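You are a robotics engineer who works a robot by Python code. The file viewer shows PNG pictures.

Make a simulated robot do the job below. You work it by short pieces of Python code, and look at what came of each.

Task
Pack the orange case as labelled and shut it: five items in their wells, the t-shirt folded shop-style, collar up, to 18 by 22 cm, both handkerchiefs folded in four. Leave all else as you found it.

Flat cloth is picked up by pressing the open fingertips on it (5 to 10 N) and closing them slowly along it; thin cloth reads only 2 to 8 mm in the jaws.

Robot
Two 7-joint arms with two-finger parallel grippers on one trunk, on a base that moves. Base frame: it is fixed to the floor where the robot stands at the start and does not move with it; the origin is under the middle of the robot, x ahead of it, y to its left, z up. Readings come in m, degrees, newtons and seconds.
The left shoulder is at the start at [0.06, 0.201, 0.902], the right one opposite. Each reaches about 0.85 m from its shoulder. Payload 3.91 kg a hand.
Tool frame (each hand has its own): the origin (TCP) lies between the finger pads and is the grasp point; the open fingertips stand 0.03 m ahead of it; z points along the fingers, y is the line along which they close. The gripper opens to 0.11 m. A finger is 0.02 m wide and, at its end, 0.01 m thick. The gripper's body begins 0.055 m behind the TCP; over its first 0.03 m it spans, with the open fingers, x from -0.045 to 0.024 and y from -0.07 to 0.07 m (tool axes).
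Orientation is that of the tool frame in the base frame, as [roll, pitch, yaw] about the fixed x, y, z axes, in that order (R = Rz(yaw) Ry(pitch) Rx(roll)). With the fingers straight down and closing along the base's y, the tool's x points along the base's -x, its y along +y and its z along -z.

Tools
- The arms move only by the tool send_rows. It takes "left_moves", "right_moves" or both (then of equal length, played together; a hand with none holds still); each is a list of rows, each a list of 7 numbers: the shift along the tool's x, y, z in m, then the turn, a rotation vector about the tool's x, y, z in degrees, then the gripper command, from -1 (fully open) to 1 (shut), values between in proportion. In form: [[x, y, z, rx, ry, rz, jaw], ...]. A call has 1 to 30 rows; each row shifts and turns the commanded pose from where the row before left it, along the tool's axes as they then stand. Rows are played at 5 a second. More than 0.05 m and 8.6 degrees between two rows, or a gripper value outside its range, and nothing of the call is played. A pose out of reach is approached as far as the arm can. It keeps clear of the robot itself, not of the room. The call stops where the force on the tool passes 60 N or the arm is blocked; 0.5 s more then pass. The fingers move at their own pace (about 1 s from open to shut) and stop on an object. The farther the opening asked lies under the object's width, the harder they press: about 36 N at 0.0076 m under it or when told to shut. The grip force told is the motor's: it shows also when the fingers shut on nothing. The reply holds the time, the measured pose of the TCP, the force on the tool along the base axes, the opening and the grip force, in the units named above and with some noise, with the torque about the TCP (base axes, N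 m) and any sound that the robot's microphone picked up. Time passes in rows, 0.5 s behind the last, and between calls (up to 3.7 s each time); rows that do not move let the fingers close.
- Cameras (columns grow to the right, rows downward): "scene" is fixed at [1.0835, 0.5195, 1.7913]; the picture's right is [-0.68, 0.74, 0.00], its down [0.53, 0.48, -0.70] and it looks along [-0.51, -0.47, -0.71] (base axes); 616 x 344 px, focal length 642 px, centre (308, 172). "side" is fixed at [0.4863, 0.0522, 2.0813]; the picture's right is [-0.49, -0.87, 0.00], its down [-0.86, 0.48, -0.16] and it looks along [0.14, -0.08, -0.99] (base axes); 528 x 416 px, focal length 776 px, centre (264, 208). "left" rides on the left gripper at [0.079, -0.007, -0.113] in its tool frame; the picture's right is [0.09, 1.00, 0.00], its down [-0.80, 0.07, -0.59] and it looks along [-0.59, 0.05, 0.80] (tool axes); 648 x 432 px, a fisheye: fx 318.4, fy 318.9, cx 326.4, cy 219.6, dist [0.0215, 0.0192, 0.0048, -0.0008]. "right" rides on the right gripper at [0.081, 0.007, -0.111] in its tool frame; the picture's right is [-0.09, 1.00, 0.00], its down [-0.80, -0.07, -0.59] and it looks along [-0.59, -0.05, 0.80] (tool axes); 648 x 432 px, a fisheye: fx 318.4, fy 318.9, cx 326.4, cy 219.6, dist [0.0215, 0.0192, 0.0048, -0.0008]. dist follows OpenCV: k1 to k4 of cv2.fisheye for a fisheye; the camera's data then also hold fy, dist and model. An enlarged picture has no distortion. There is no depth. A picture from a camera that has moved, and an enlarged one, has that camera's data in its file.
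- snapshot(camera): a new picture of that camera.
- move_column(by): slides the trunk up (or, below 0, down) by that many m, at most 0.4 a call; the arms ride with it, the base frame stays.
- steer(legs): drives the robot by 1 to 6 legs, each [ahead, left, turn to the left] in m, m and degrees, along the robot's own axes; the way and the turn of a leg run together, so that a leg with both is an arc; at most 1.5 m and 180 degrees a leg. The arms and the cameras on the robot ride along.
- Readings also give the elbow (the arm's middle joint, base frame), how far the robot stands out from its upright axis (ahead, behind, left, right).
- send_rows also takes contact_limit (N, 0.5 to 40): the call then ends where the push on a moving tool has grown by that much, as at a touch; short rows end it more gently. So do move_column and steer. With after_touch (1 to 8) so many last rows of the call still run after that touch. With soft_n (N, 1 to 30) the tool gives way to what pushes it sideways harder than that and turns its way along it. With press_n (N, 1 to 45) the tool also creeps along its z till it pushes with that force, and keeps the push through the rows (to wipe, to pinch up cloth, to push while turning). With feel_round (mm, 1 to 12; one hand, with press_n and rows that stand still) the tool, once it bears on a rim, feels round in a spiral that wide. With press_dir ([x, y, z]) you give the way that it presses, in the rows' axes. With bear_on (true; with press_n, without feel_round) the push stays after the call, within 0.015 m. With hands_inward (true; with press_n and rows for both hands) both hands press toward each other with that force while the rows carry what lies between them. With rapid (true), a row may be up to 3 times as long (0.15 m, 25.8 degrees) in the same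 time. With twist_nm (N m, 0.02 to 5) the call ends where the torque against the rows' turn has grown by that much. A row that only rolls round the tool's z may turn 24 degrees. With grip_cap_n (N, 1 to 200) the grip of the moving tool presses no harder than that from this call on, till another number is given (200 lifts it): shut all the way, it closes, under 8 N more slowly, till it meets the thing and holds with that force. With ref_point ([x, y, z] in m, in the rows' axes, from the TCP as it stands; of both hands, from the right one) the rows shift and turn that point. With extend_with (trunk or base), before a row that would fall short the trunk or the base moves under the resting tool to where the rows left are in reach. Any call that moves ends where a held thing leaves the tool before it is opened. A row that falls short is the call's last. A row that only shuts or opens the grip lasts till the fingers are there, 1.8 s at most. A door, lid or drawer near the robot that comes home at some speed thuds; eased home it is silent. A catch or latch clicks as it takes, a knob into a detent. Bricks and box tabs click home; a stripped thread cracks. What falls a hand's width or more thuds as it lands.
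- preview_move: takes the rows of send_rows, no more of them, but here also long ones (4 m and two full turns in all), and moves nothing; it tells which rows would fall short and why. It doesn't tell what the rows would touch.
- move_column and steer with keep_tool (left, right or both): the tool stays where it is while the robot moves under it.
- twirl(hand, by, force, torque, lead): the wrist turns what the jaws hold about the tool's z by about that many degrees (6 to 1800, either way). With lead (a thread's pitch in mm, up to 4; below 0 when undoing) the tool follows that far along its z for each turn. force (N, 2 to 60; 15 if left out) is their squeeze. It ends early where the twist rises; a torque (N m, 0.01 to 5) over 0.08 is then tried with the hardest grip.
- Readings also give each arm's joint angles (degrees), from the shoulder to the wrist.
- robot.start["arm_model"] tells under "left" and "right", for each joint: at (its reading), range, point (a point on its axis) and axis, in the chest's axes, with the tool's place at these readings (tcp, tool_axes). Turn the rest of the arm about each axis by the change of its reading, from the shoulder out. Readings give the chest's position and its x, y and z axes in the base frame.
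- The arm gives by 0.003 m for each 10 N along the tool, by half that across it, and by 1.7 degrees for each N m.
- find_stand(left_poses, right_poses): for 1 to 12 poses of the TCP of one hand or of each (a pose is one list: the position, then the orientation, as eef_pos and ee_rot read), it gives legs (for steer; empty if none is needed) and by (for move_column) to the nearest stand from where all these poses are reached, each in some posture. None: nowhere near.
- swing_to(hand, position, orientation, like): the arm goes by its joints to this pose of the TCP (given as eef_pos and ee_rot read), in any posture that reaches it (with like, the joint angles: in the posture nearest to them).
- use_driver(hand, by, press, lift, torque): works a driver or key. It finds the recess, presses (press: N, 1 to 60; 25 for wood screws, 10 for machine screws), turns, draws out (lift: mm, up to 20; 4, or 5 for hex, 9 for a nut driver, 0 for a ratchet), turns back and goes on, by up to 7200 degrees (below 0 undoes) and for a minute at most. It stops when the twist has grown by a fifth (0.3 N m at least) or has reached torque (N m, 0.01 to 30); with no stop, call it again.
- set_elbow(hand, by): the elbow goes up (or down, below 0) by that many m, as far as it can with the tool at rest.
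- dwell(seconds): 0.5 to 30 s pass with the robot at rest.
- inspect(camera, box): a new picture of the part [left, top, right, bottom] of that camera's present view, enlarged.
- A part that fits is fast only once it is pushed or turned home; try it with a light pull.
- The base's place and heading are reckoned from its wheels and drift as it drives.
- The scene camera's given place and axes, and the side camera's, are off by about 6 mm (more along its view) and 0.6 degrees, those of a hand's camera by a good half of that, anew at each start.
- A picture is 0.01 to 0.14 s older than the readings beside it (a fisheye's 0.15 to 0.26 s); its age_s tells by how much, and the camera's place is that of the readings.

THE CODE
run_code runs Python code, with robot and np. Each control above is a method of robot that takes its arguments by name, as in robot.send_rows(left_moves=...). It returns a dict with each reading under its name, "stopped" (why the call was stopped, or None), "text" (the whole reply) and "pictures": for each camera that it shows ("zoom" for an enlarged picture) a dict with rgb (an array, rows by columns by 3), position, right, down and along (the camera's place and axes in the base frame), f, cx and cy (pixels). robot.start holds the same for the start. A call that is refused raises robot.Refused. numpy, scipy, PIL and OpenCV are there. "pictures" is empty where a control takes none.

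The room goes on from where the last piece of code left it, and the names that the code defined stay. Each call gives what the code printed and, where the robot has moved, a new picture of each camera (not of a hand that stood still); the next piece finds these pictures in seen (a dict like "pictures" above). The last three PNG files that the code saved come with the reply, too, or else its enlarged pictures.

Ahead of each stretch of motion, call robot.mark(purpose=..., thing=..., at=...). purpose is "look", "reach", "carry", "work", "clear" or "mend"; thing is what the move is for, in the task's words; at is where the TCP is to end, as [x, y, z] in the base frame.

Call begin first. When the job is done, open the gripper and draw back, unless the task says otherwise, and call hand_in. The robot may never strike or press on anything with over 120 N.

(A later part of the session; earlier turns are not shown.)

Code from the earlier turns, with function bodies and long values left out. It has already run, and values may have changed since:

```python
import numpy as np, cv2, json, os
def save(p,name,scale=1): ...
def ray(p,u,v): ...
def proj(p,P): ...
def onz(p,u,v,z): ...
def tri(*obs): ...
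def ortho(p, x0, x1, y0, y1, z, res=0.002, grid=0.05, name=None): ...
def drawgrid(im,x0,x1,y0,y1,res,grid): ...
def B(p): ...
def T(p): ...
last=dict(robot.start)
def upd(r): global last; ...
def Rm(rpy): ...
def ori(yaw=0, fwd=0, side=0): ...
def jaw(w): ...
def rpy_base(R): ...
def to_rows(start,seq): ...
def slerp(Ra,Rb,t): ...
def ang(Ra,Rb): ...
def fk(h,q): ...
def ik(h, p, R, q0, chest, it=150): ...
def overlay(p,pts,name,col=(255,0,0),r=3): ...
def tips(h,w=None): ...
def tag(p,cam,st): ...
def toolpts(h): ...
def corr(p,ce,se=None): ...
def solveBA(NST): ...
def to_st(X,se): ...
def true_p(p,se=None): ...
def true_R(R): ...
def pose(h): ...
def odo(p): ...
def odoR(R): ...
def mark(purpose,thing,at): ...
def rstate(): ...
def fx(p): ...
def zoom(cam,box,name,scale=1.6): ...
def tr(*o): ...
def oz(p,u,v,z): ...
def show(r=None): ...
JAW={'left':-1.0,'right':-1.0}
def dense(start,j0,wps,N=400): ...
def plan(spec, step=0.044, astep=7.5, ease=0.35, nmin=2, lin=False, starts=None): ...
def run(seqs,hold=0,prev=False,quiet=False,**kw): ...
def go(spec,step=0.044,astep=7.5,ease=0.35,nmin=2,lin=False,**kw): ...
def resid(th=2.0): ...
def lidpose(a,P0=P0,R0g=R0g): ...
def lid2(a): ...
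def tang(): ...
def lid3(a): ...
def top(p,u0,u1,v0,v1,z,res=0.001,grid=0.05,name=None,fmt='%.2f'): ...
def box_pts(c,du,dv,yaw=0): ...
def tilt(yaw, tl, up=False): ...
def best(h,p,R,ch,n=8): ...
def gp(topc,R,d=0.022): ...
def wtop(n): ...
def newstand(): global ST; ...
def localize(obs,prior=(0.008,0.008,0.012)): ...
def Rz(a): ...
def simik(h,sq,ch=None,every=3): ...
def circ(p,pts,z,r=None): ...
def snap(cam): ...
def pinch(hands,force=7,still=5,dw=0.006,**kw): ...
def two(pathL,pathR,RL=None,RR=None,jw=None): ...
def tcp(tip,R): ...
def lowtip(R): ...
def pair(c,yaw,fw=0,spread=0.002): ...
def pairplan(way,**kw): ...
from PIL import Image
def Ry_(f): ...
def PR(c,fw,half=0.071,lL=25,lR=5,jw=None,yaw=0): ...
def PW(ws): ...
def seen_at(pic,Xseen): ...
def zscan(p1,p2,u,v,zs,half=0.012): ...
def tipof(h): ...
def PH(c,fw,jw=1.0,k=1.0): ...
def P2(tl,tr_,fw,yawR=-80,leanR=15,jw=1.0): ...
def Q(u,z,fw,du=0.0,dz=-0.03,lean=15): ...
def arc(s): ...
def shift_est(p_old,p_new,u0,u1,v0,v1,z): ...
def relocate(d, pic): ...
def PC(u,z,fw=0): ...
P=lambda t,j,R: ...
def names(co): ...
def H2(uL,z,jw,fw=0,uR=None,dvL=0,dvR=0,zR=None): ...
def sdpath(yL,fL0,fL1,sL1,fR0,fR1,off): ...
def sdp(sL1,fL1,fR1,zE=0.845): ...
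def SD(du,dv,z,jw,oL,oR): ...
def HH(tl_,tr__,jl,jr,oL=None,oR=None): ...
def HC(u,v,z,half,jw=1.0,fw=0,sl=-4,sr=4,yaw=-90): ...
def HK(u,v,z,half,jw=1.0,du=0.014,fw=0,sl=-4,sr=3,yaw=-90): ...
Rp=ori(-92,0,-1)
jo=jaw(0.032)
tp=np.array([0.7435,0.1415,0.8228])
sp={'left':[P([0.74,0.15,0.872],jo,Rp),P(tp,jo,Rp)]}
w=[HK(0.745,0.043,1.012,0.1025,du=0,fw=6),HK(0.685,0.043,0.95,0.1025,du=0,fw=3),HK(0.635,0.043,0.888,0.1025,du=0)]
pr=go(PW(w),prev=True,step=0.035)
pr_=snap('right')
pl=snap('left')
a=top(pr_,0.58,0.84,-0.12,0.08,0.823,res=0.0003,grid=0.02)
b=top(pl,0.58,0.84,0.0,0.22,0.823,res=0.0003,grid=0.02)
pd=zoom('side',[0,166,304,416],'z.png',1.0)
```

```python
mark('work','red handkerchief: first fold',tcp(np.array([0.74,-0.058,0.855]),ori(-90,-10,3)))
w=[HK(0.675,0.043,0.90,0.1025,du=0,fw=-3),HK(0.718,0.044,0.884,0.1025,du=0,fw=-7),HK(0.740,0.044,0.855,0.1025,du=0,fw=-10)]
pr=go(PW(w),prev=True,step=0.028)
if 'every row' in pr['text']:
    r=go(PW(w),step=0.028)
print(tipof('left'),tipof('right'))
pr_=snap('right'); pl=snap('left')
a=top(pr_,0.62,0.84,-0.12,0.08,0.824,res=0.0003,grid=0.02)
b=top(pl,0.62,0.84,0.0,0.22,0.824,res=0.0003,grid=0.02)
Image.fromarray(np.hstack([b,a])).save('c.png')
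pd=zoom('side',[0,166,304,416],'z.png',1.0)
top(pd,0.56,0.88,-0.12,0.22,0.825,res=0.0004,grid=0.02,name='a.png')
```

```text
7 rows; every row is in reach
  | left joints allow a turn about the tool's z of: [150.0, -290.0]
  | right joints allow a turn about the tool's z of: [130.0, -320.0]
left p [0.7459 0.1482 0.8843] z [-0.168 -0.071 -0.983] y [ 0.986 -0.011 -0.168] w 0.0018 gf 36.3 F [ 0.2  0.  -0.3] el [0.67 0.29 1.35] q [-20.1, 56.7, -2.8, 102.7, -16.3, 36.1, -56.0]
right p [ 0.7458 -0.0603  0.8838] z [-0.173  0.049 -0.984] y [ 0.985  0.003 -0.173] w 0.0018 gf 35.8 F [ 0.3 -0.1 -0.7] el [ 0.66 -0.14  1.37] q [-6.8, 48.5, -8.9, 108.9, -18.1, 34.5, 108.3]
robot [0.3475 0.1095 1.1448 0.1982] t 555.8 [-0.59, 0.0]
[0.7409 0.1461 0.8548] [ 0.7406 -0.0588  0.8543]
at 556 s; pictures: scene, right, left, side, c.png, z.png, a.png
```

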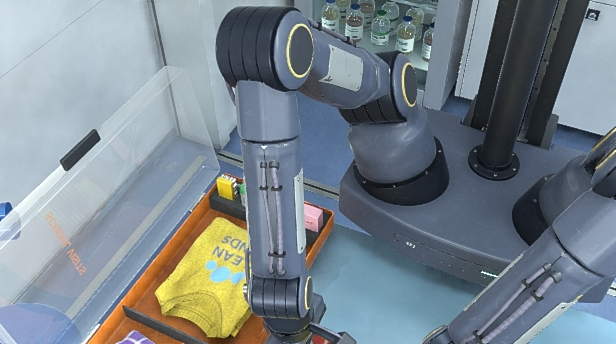

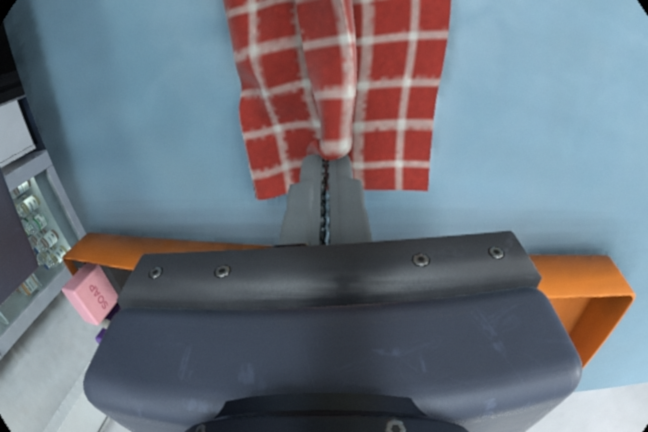

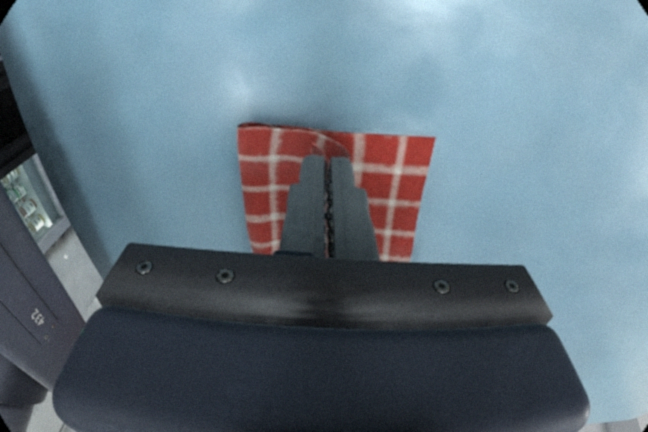

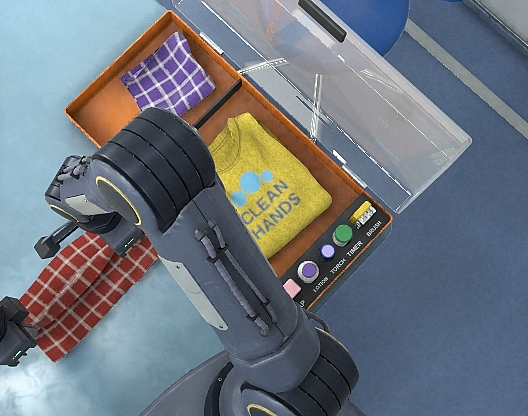

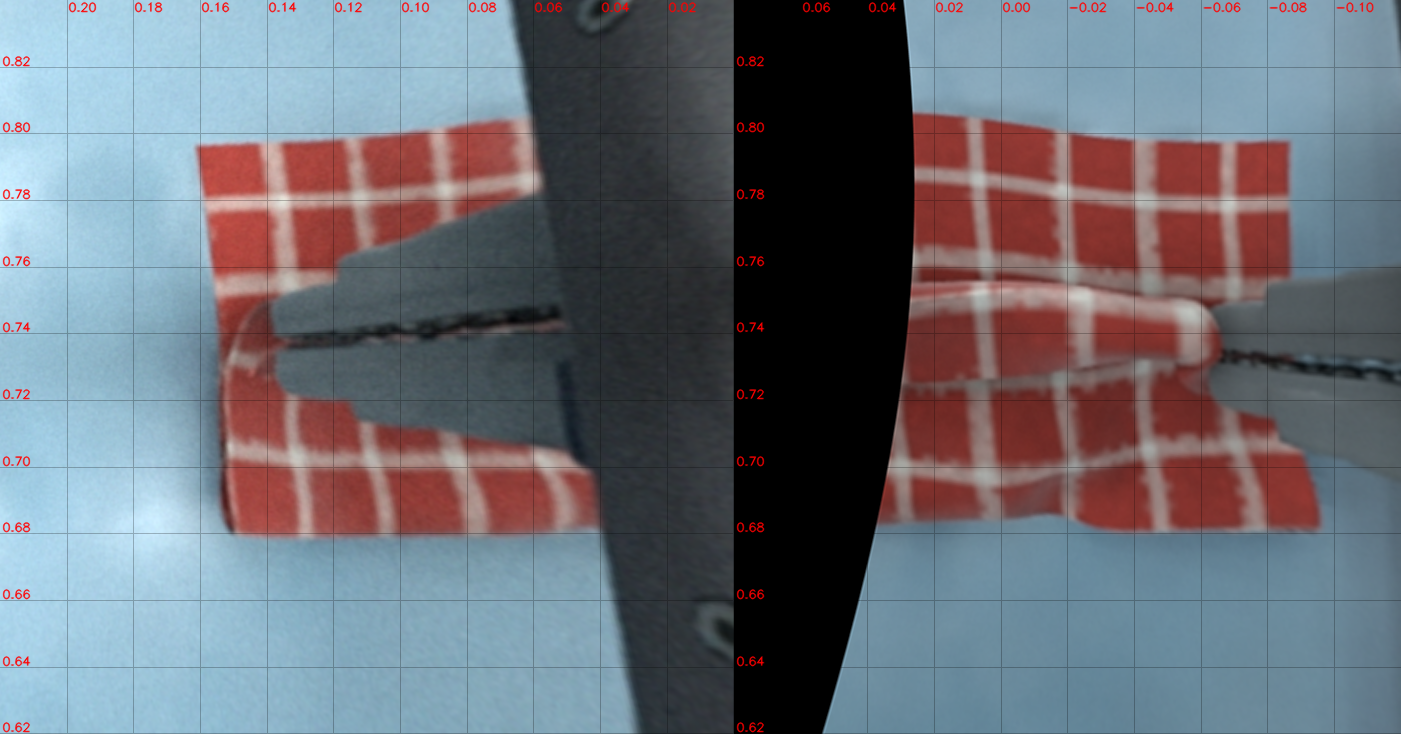

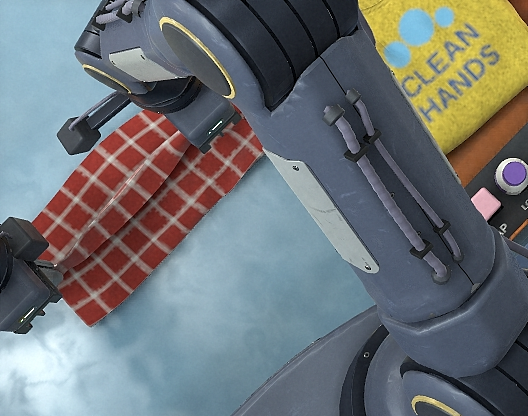

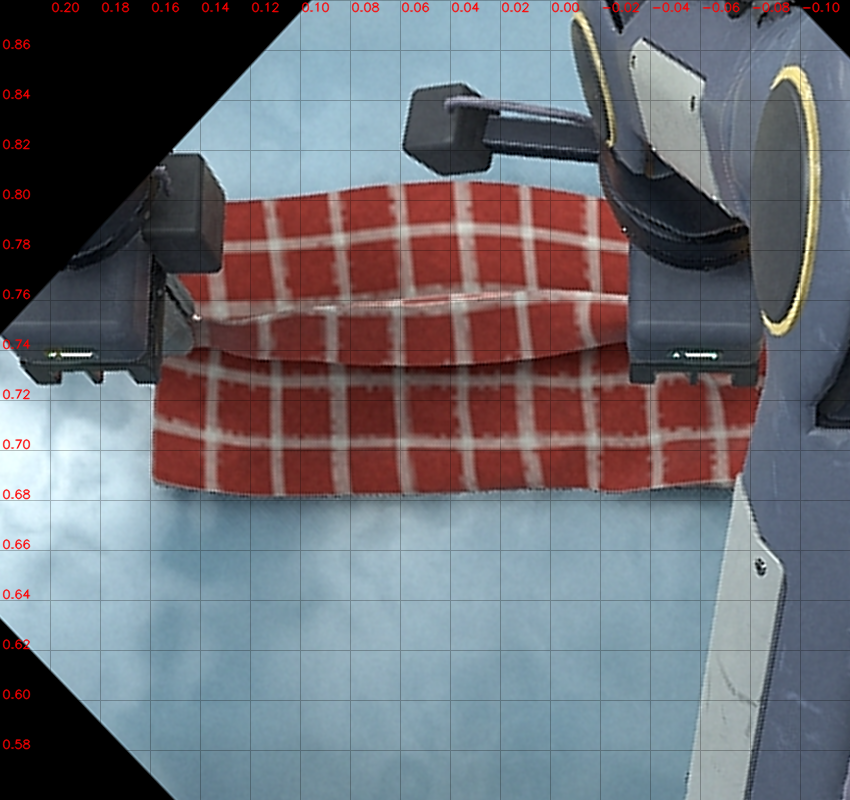

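```python
mark('clear','red handkerchief',tcp(np.array([0.74,-0.058,0.90]),ori(-90,-10,3)))
f=lambda u,z,fw:HK(u,0.044,z,0.1025,jw=jaw(0.04),du=0,fw=fw)
r=run(PW([f(0.740,0.856,-10)]*3+[f(0.740,0.863,-10),f(0.739,0.885,-8),f(0.736,0.905,-5)]),quiet=True)
pr_=snap('right'); pl=snap('left')
a=top(pr_,0.62,0.84,-0.12,0.08,0.825,res=0.0003,grid=0.02)
b=top(pl,0.62,0.84,0.0,0.22,0.825,res=0.0003,grid=0.02)
Image.fromarray(np.hstack([b,a])).save('c.png')
pd=zoom('side',[0,166,304,416],'z.png',1.0)
top(pd,0.56,0.88,-0.12,0.22,0.825,res=0.0004,grid=0.02,name='a.png')
```

```text
at 558 s; pictures: scene, right, left, side, c.png, z.png, a.png
```

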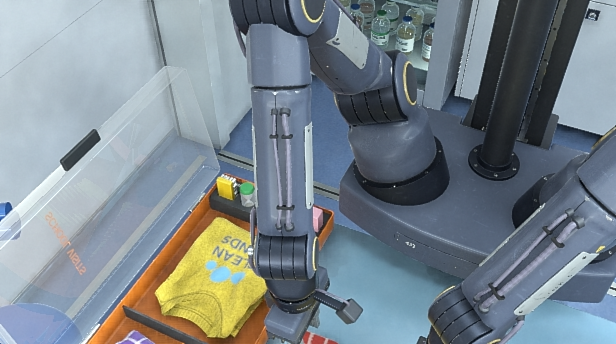

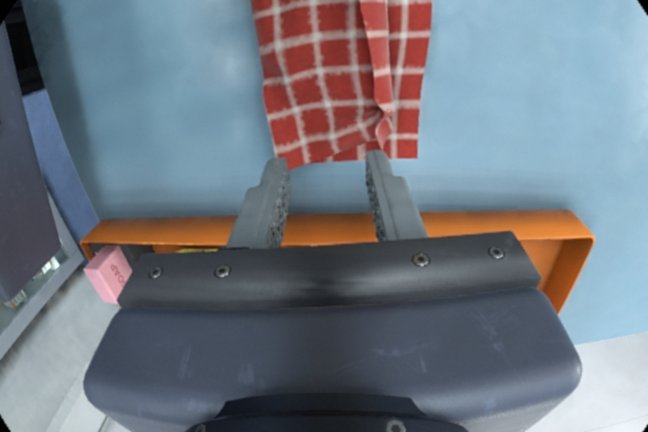

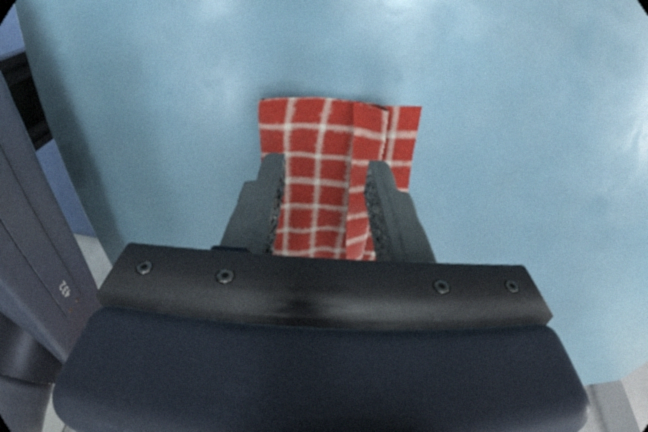

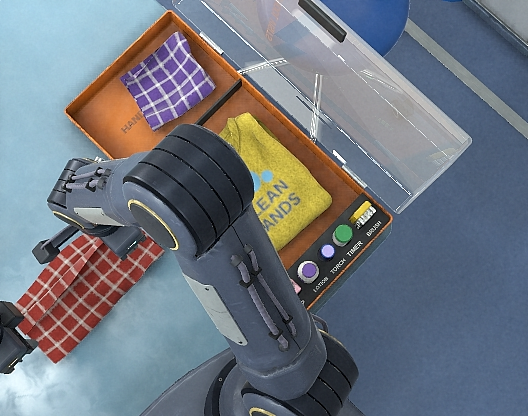

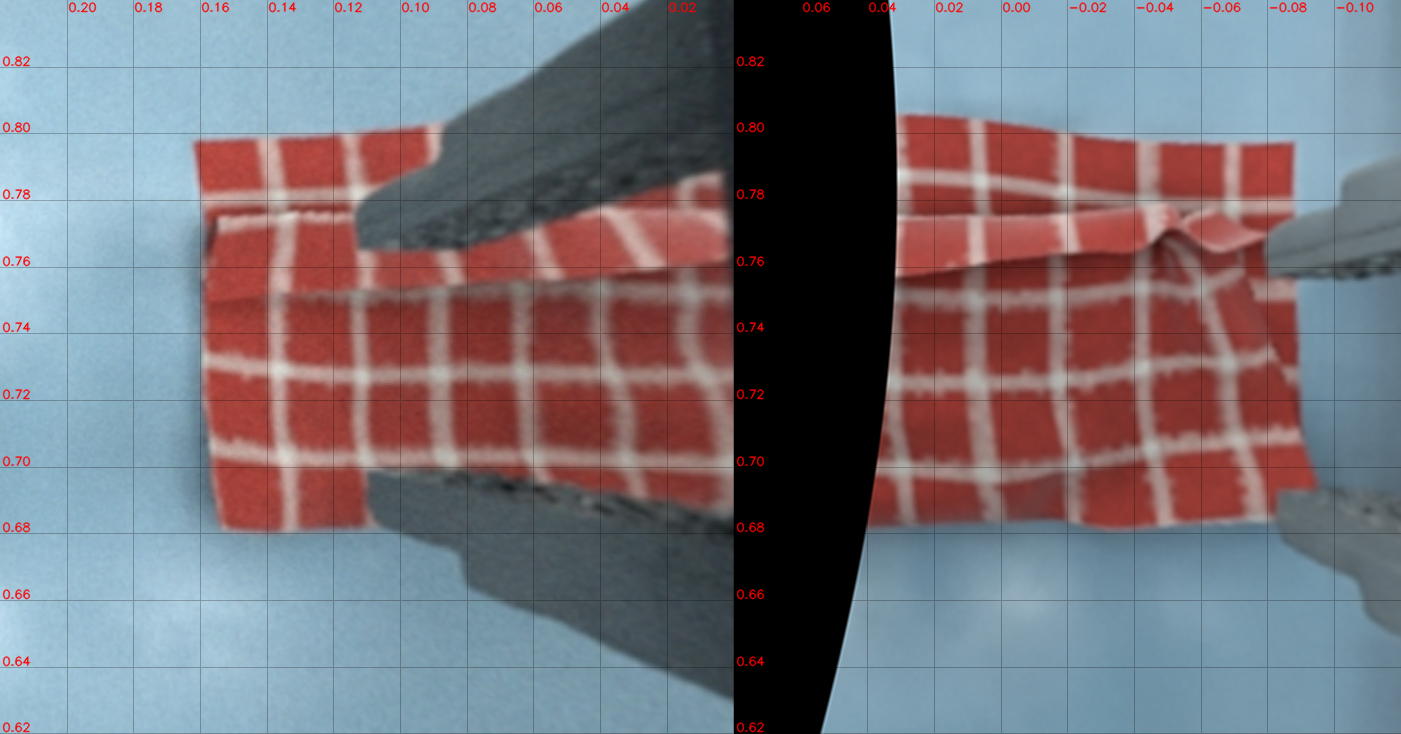

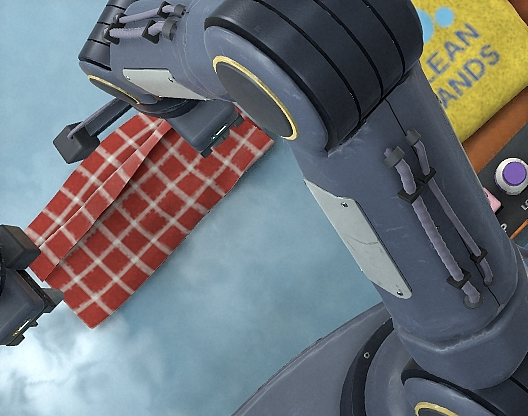

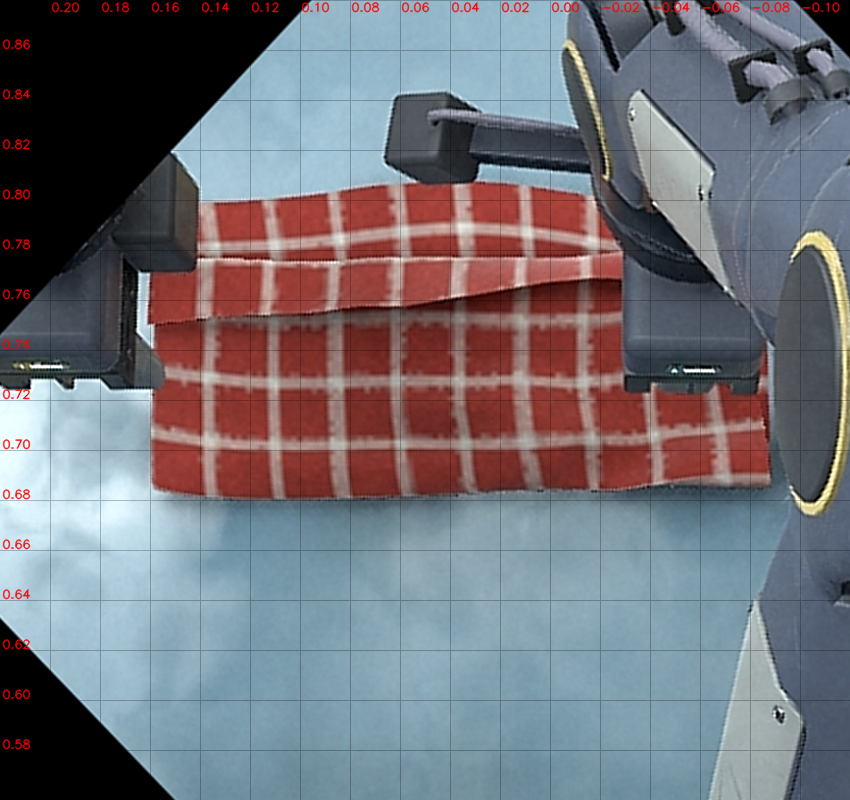

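```python
RLs_=ori(-90,2.5,0); RRs_=ori(-108,2.5,0)
dl_=np.array([1.,0,0]); dr_=np.array([np.cos(np.radians(18)),-np.sin(np.radians(18)),0])
cl_=np.array([0.729,0.140,0.8228]); cr_=np.array([0.733,-0.052,0.8228])
j0=jaw(0.013)
mark('mend','red handkerchief: smooth the turned-back edge',tcp(cr_,RRs_))
w=[{'left':P(cl_+[0,0,0.03],j0,RLs_),'right':P(cr_+[0,0,0.03],j0,RRs_)},{'left':P(cl_,j0,RLs_),'right':P(cr_,j0,RRs_)}]
pr=go(PW(w),prev=True,step=0.02)
if 'every row' in pr['text']:
    r=go(PW(w),step=0.02)
print(tipof('left'),tipof('right'))
pr_=snap('right'); pl=snap('left')
Image.fromarray(np.hstack([pl['rgb'],pr_['rgb']])).resize((1944,648)).save('b.png')
```

```text
6 rows; every row is in reach
  | left joints allow a turn about the tool's z of: [170.0, -290.0]
  | right joints allow a turn about the tool's z of: [120.0, -350.0]
left p [0.727  0.14   0.8528] z [ 0.042 -0.002 -0.999] y [ 0.999 -0.001  0.042] w 0.0129 gf 0.0 F [-0.5  0.1  0.1] el [0.65 0.21 1.36] q [-35.2, 61.4, -14.3, 111.6, -23.4, 16.0, -40.2]
right p [ 0.7322 -0.0523  0.8527] z [ 0.046 -0.    -0.999] y [ 0.951 -0.307  0.044] w 0.0129 gf 0.1 F [ 0.5  0.2 -0.3] el [ 0.66 -0.07  1.36] q [-20.4, 54.0, -22.4, 119.4, -15.4, 8.7, 129.6]
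robot [0.3473 0.1095 1.1448 0.1982] t 559.2 [-0.59, 0.0]
[0.7283 0.1399 0.8228] [ 0.7335 -0.0523  0.8227]
at 559 s; pictures: scene, right, left, side, b.png
```

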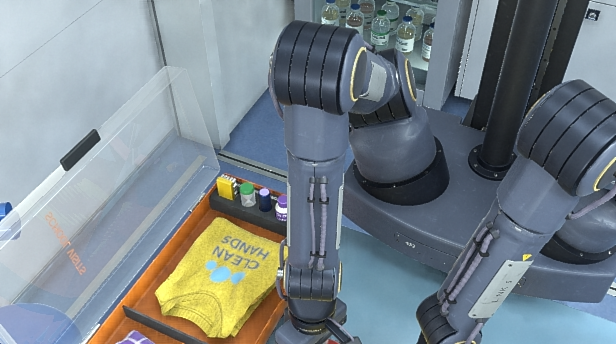

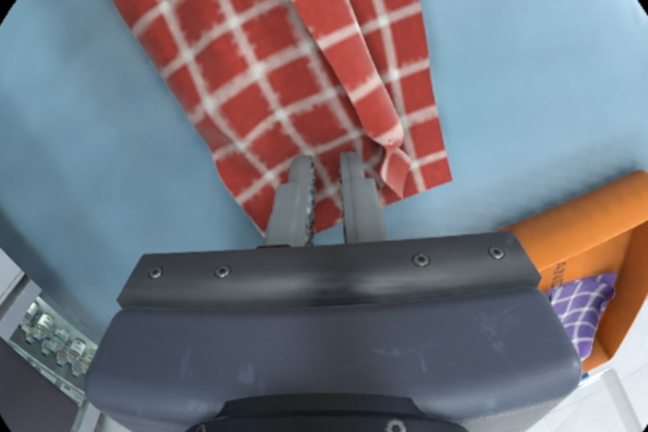

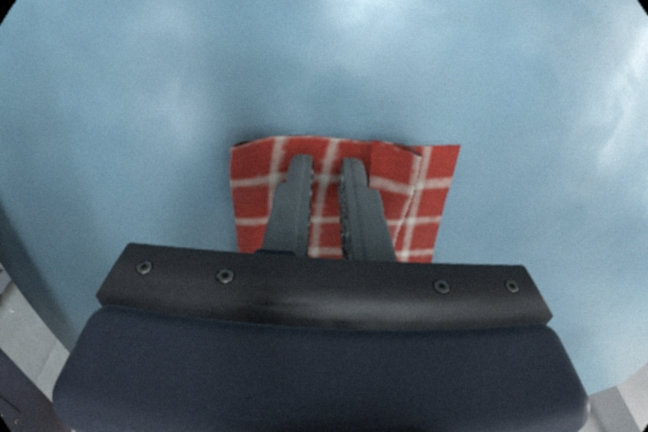

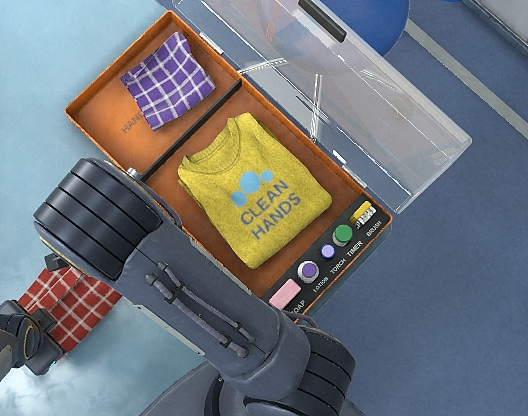

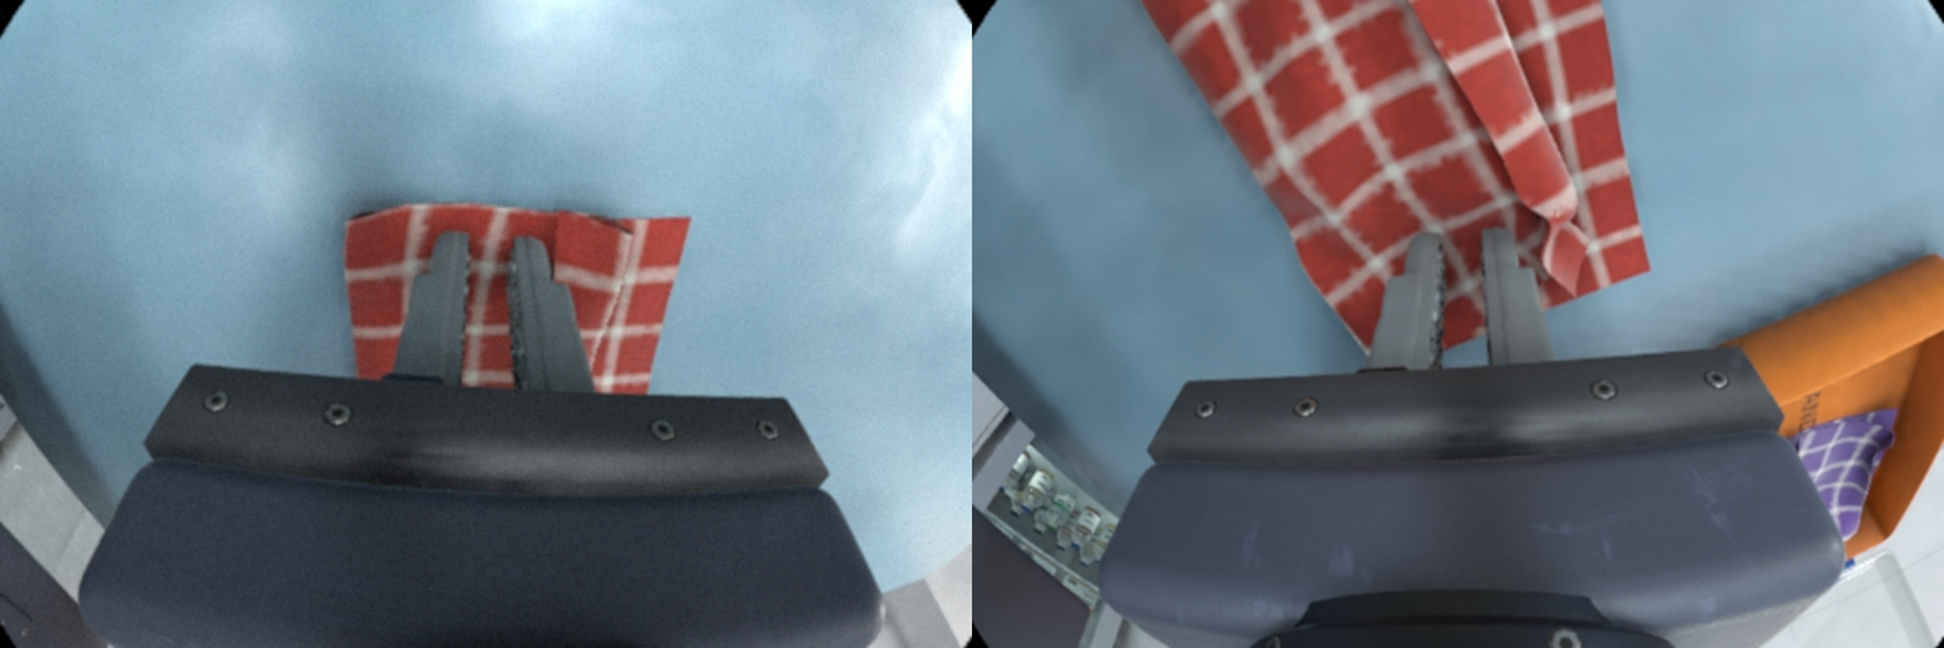

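```python
mark('mend','red handkerchief: smooth the turned-back edge',tcp(cr_+dr_*0.023,RRs_))
rows=[[0,0,0,0,0,0,jaw(0.013)]]*2+[[0,0.003,0,0,0,0,jaw(0.013+0.006*(k+1))] for k in range(8)]+[[0,0,0,0,0,0,jaw(0.061)]]*3
r=robot.send_rows(left_moves=rows,right_moves=rows,press_n=3)
upd(r); JAW['left']=JAW['right']=jaw(0.061); print(r['stopped']); show()
print(tipof('left'),tipof('right'))
pr_=snap('right'); pl=snap('left')
Image.fromarray(np.hstack([pl['rgb'],pr_['rgb']])).resize((1944,648)).save('b.png')
pd=zoom('side',[0,166,304,416],'z.png',1.0)
top(pd,0.56,0.88,-0.12,0.22,0.825,res=0.0004,grid=0.02,name='a.png')
```

```text
None
left p [0.7508 0.1394 0.8532] z [ 0.04   0.    -0.999] y [0.999 0.001 0.04 ] w 0.0616 gf 0.1 F [-0.2  0.8  3.7] el [0.66 0.22 1.35] q [-32.1, 61.9, -12.8, 106.9, -23.7, 19.9, -42.4]
right p [ 0.7548 -0.0599  0.8532] z [ 0.046  0.005 -0.999] y [ 0.951 -0.307  0.042] w 0.0612 gf 0.3 F [0.1 0.2 1. ] el [ 0.67 -0.08  1.36] q [-16.9, 53.7, -20.8, 115.0, -15.5, 12.4, 127.2]
robot [0.347  0.1095 1.1449 0.1982] t 562.1 [-0.59, 0.0]
[0.752  0.1394 0.8232] [ 0.7562 -0.0597  0.8232]
at 562 s; pictures: scene, right, left, side, b.png, z.png, a.png
```

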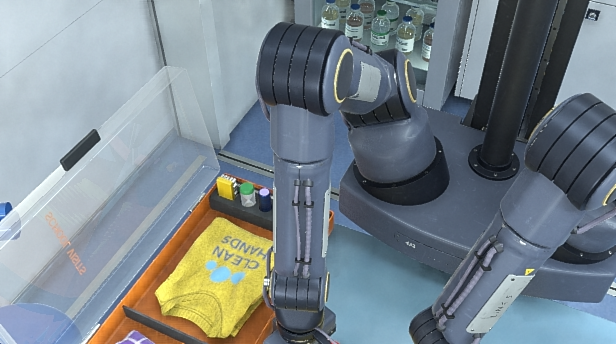

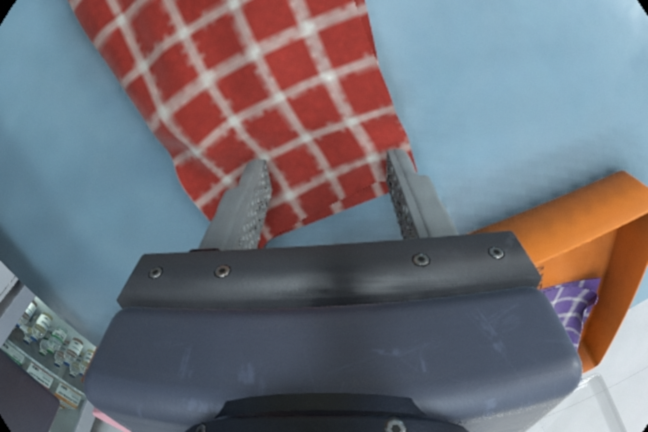

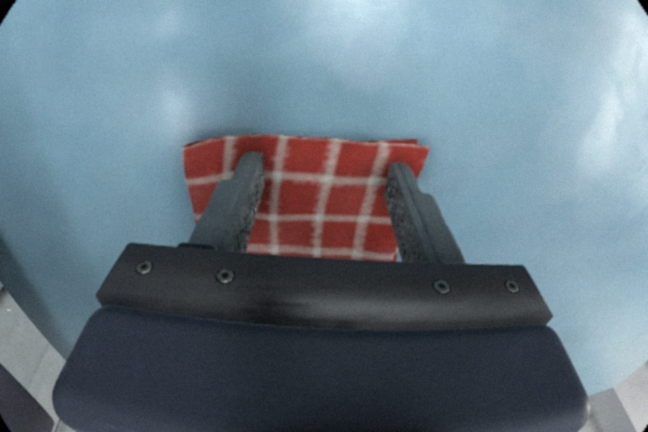

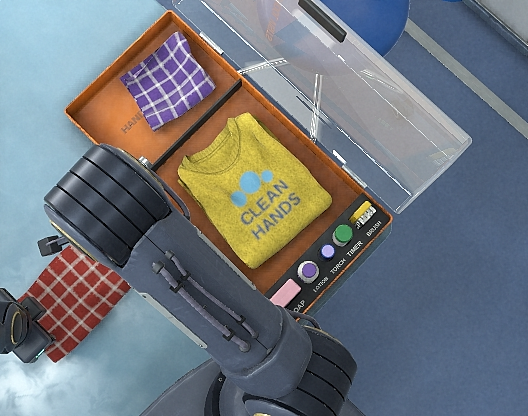

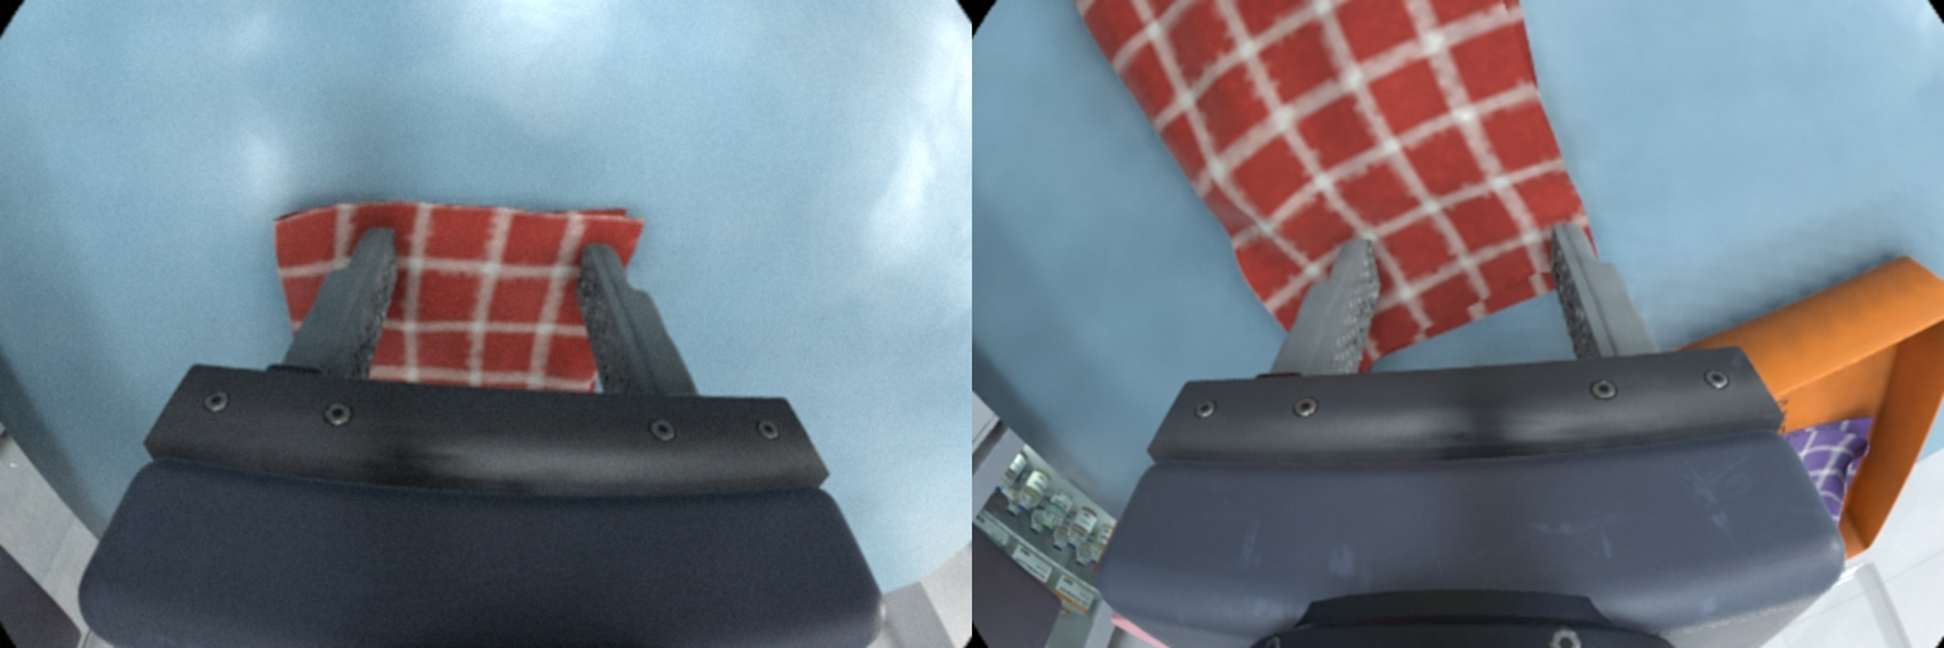

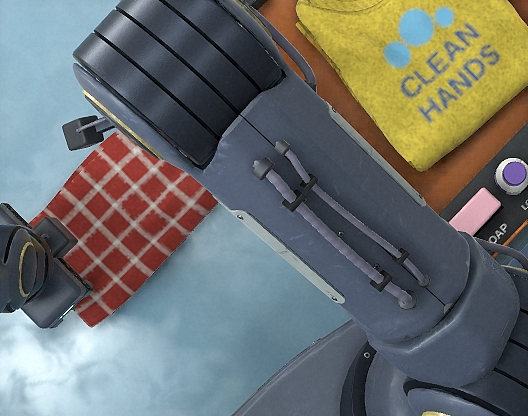

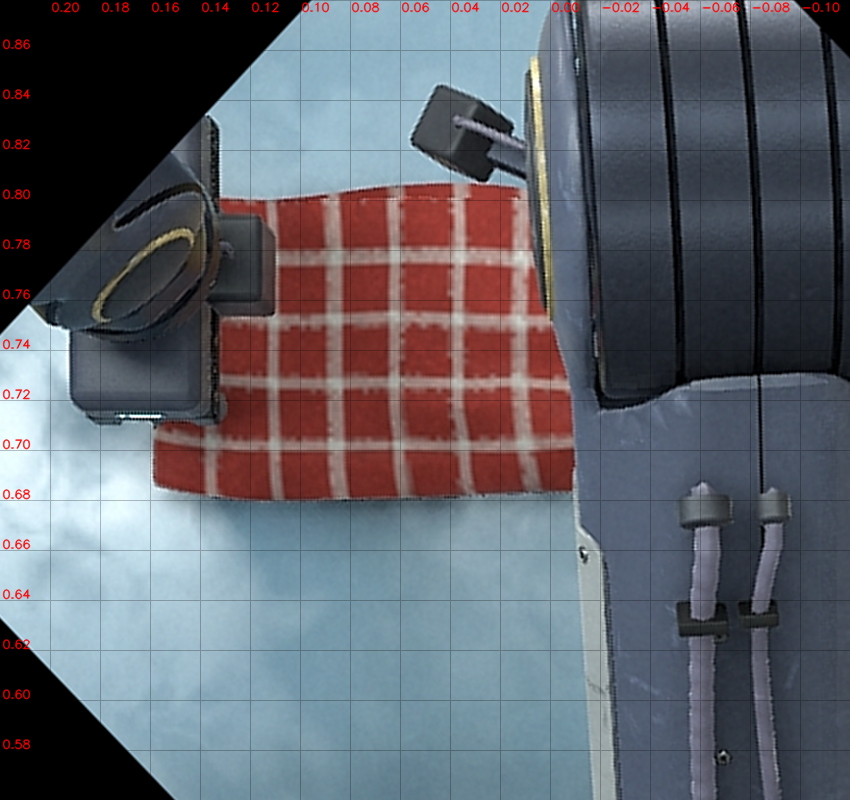

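```python
Rp=ori(0,0,0); jo=jaw(0.038)
mark('reach','red handkerchief: middle line',tcp(np.array([0.742,0.036,0.865]),Rp))
tl_=tipof('left'); tr__=tipof('right'); Rl_=pose('left')[1]; Rr_=pose('right')[1]
RLa=ori(-90,0,-4)
w=[{'left':P(tl_+[0,0,0.035],jaw(0.061),Rl_),'right':P(tr__+[0,0,0.035],jaw(0.061),Rr_)},
   {'left':P([0.735,0.215,0.915],jaw(0.05),RLa),'right':P([0.748,-0.015,0.89],jo,ori(-50,0,0))},
   {'left':P([0.72,0.24,0.94],jaw(0.05),RLa),'right':P([0.742,0.036,0.865],jo,Rp)}]
pr=go(PW(w),prev=True)
if 'every row' in pr['text']:
    r=go(PW(w))
pr_=snap('right'); pl=snap('left')
a=top(pr_,0.64,0.84,-0.11,0.18,0.825,res=0.0003,grid=0.02,name='c.png')
Image.fromarray(np.hstack([pl['rgb'],pr_['rgb']])).resize((1944,648)).save('b.png')
```

```text
17 rows; every row is in reach
  | left joints allow a turn about the tool's z of: [150.0, -310.0]
  | right joints allow a turn about the tool's z of: [210.0, -250.0]
left p [0.7197 0.2431 0.9687] z [ 0.002 -0.071 -0.997] y [1.    0.001 0.002] w 0.0504 gf 0.0 F [-0.1 -0.2  0. ] el [0.58 0.36 1.43] q [-17.1, 32.2, -7.1, 121.4, -23.3, 31.7, -58.7]
right p [0.743  0.0372 0.8943] z [-0.004 -0.005 -1.   ] y [ 0.002  1.    -0.005] w 0.0381 gf 0.0 F [ 0.1 -0.  -0.2] el [ 0.66 -0.1   1.37] q [-14.3, 51.2, 3.7, 112.3, -46.6, 31.5, 60.3]
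robot [0.3471 0.1101 1.1456 0.1982] t 566.0 [-0.59, 0.0]
at 566 s; pictures: scene, right, left, side, c.png, b.png
```

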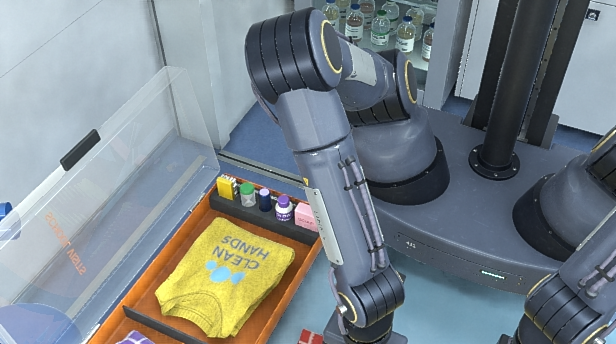

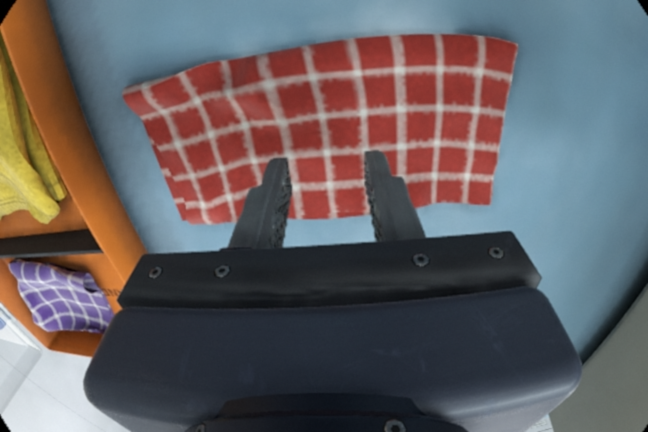

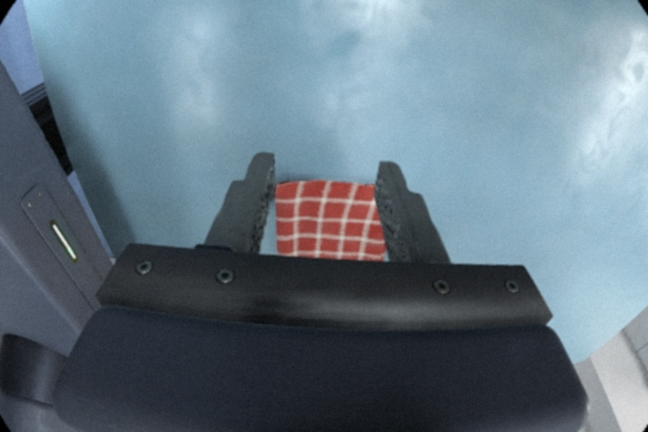

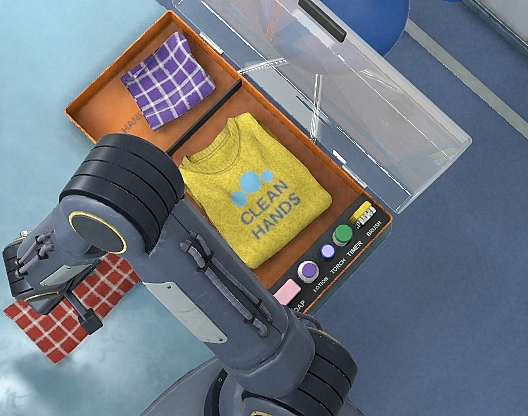

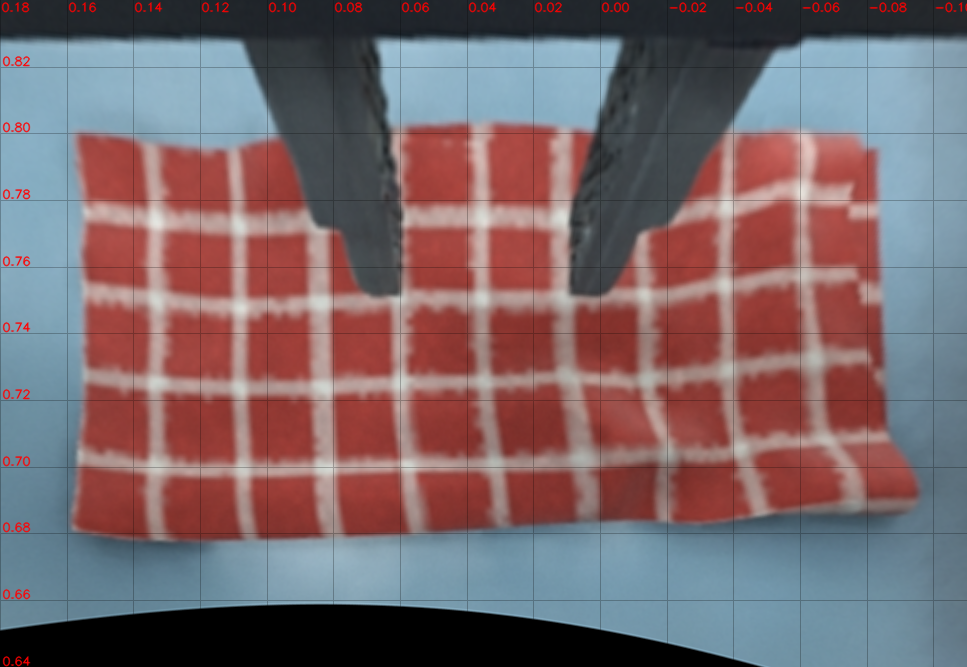

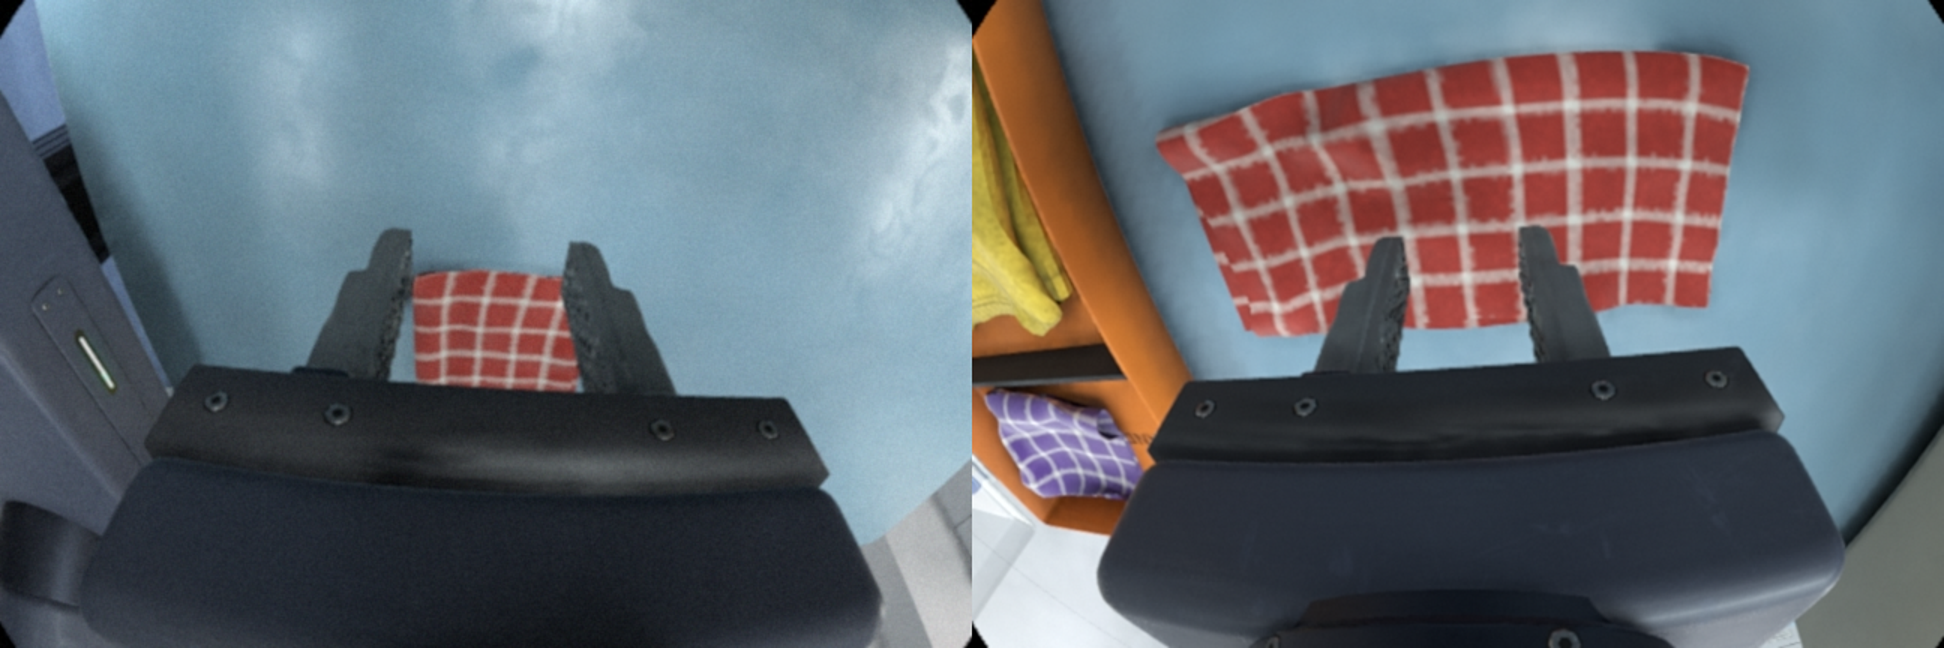

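```python
mark('reach','red handkerchief: middle line',tcp(np.array([0.742,0.0355,0.8225]),Rp))
r=go({'right':[P([0.742,0.0355,0.8225],jo,Rp)]},step=0.014,quiet=True)
r=pinch(['right'],force=7,still=3,dw=0.005)
print(tipof('right'))
pr_=snap('right')
Image.fromarray(pr_['rgb']).resize((972,648),Image.LANCZOS).save('a.png')
wd=last['right_grip_width']
if wd>0.0019:
    mark('work','red handkerchief: second fold',tcp(np.array([0.75,0.03,0.945]),Rp))
    r=go({'right':[P([0.742,0.0355,0.885],1.0,Rp),P([0.748,0.032,0.945],1.0,Rp)]},step=0.025)
    z1=zoom('right',[230,40,420,260],'b.png',1.3)
```

```text
STOPPED: stopped in row 10 (right hand): the held thing left the tool; the commanded pose is now the measured one
  | right joints allow a turn about the tool's z of: [210.0, -250.0]
  | stopped in row 10 (right hand): the held thing left the tool; the commanded pose is now the measured one
left p [0.7199 0.243  0.9687] z [ 0.002 -0.071 -0.997] y [1.    0.001 0.002] w 0.0504 gf 0.1 F [0.  0.  0.1] el [0.58 0.36 1.43] q [-17.0, 32.2, -7.0, 121.4, -23.3, 31.7, -58.7]
right p [0.7422 0.0355 0.8518] z [-0.    -0.002 -1.   ] y [ 0.004  1.    -0.002] w 0.0042 gf 0.9 F [ 0.5 -0.1  0.2] el [ 0.68 -0.08  1.34] q [-15.6, 57.7, -1.1, 111.1, -49.9, 24.6, 63.5]
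robot [0.3472 0.1102 1.1454 0.1982] t 571.3 [-0.59, 0.0]
[0.7422 0.0354 0.8218]
  | right joints allow a turn about the tool's z of: [210.0, -250.0]
left p [0.7198 0.2429 0.9687] z [ 0.002 -0.07  -0.998] y [1.    0.001 0.002] w 0.0504 gf 0.0 F [ 0.1 -0.1  0. ] el [0.58 0.36 1.43] q [-17.0, 32.2, -7.1, 121.4, -23.3, 31.7, -58.7]
right p [0.7483 0.0319 0.9751] z [-0.    -0.002 -1.   ] y [ 0.004  1.    -0.002] w 0.0018 gf 36.1 F [ 0.1 -0.3 -0.4] el [ 0.61 -0.14  1.41] q [-13.0, 39.1, 9.4, 112.0, -37.7, 43.2, 52.1]
robot [0.3471 0.11   1.1456 0.1982] t 573.1 [-0.59, 0.0]
at 573 s; pictures: scene, right, side, a.png, b.png
```

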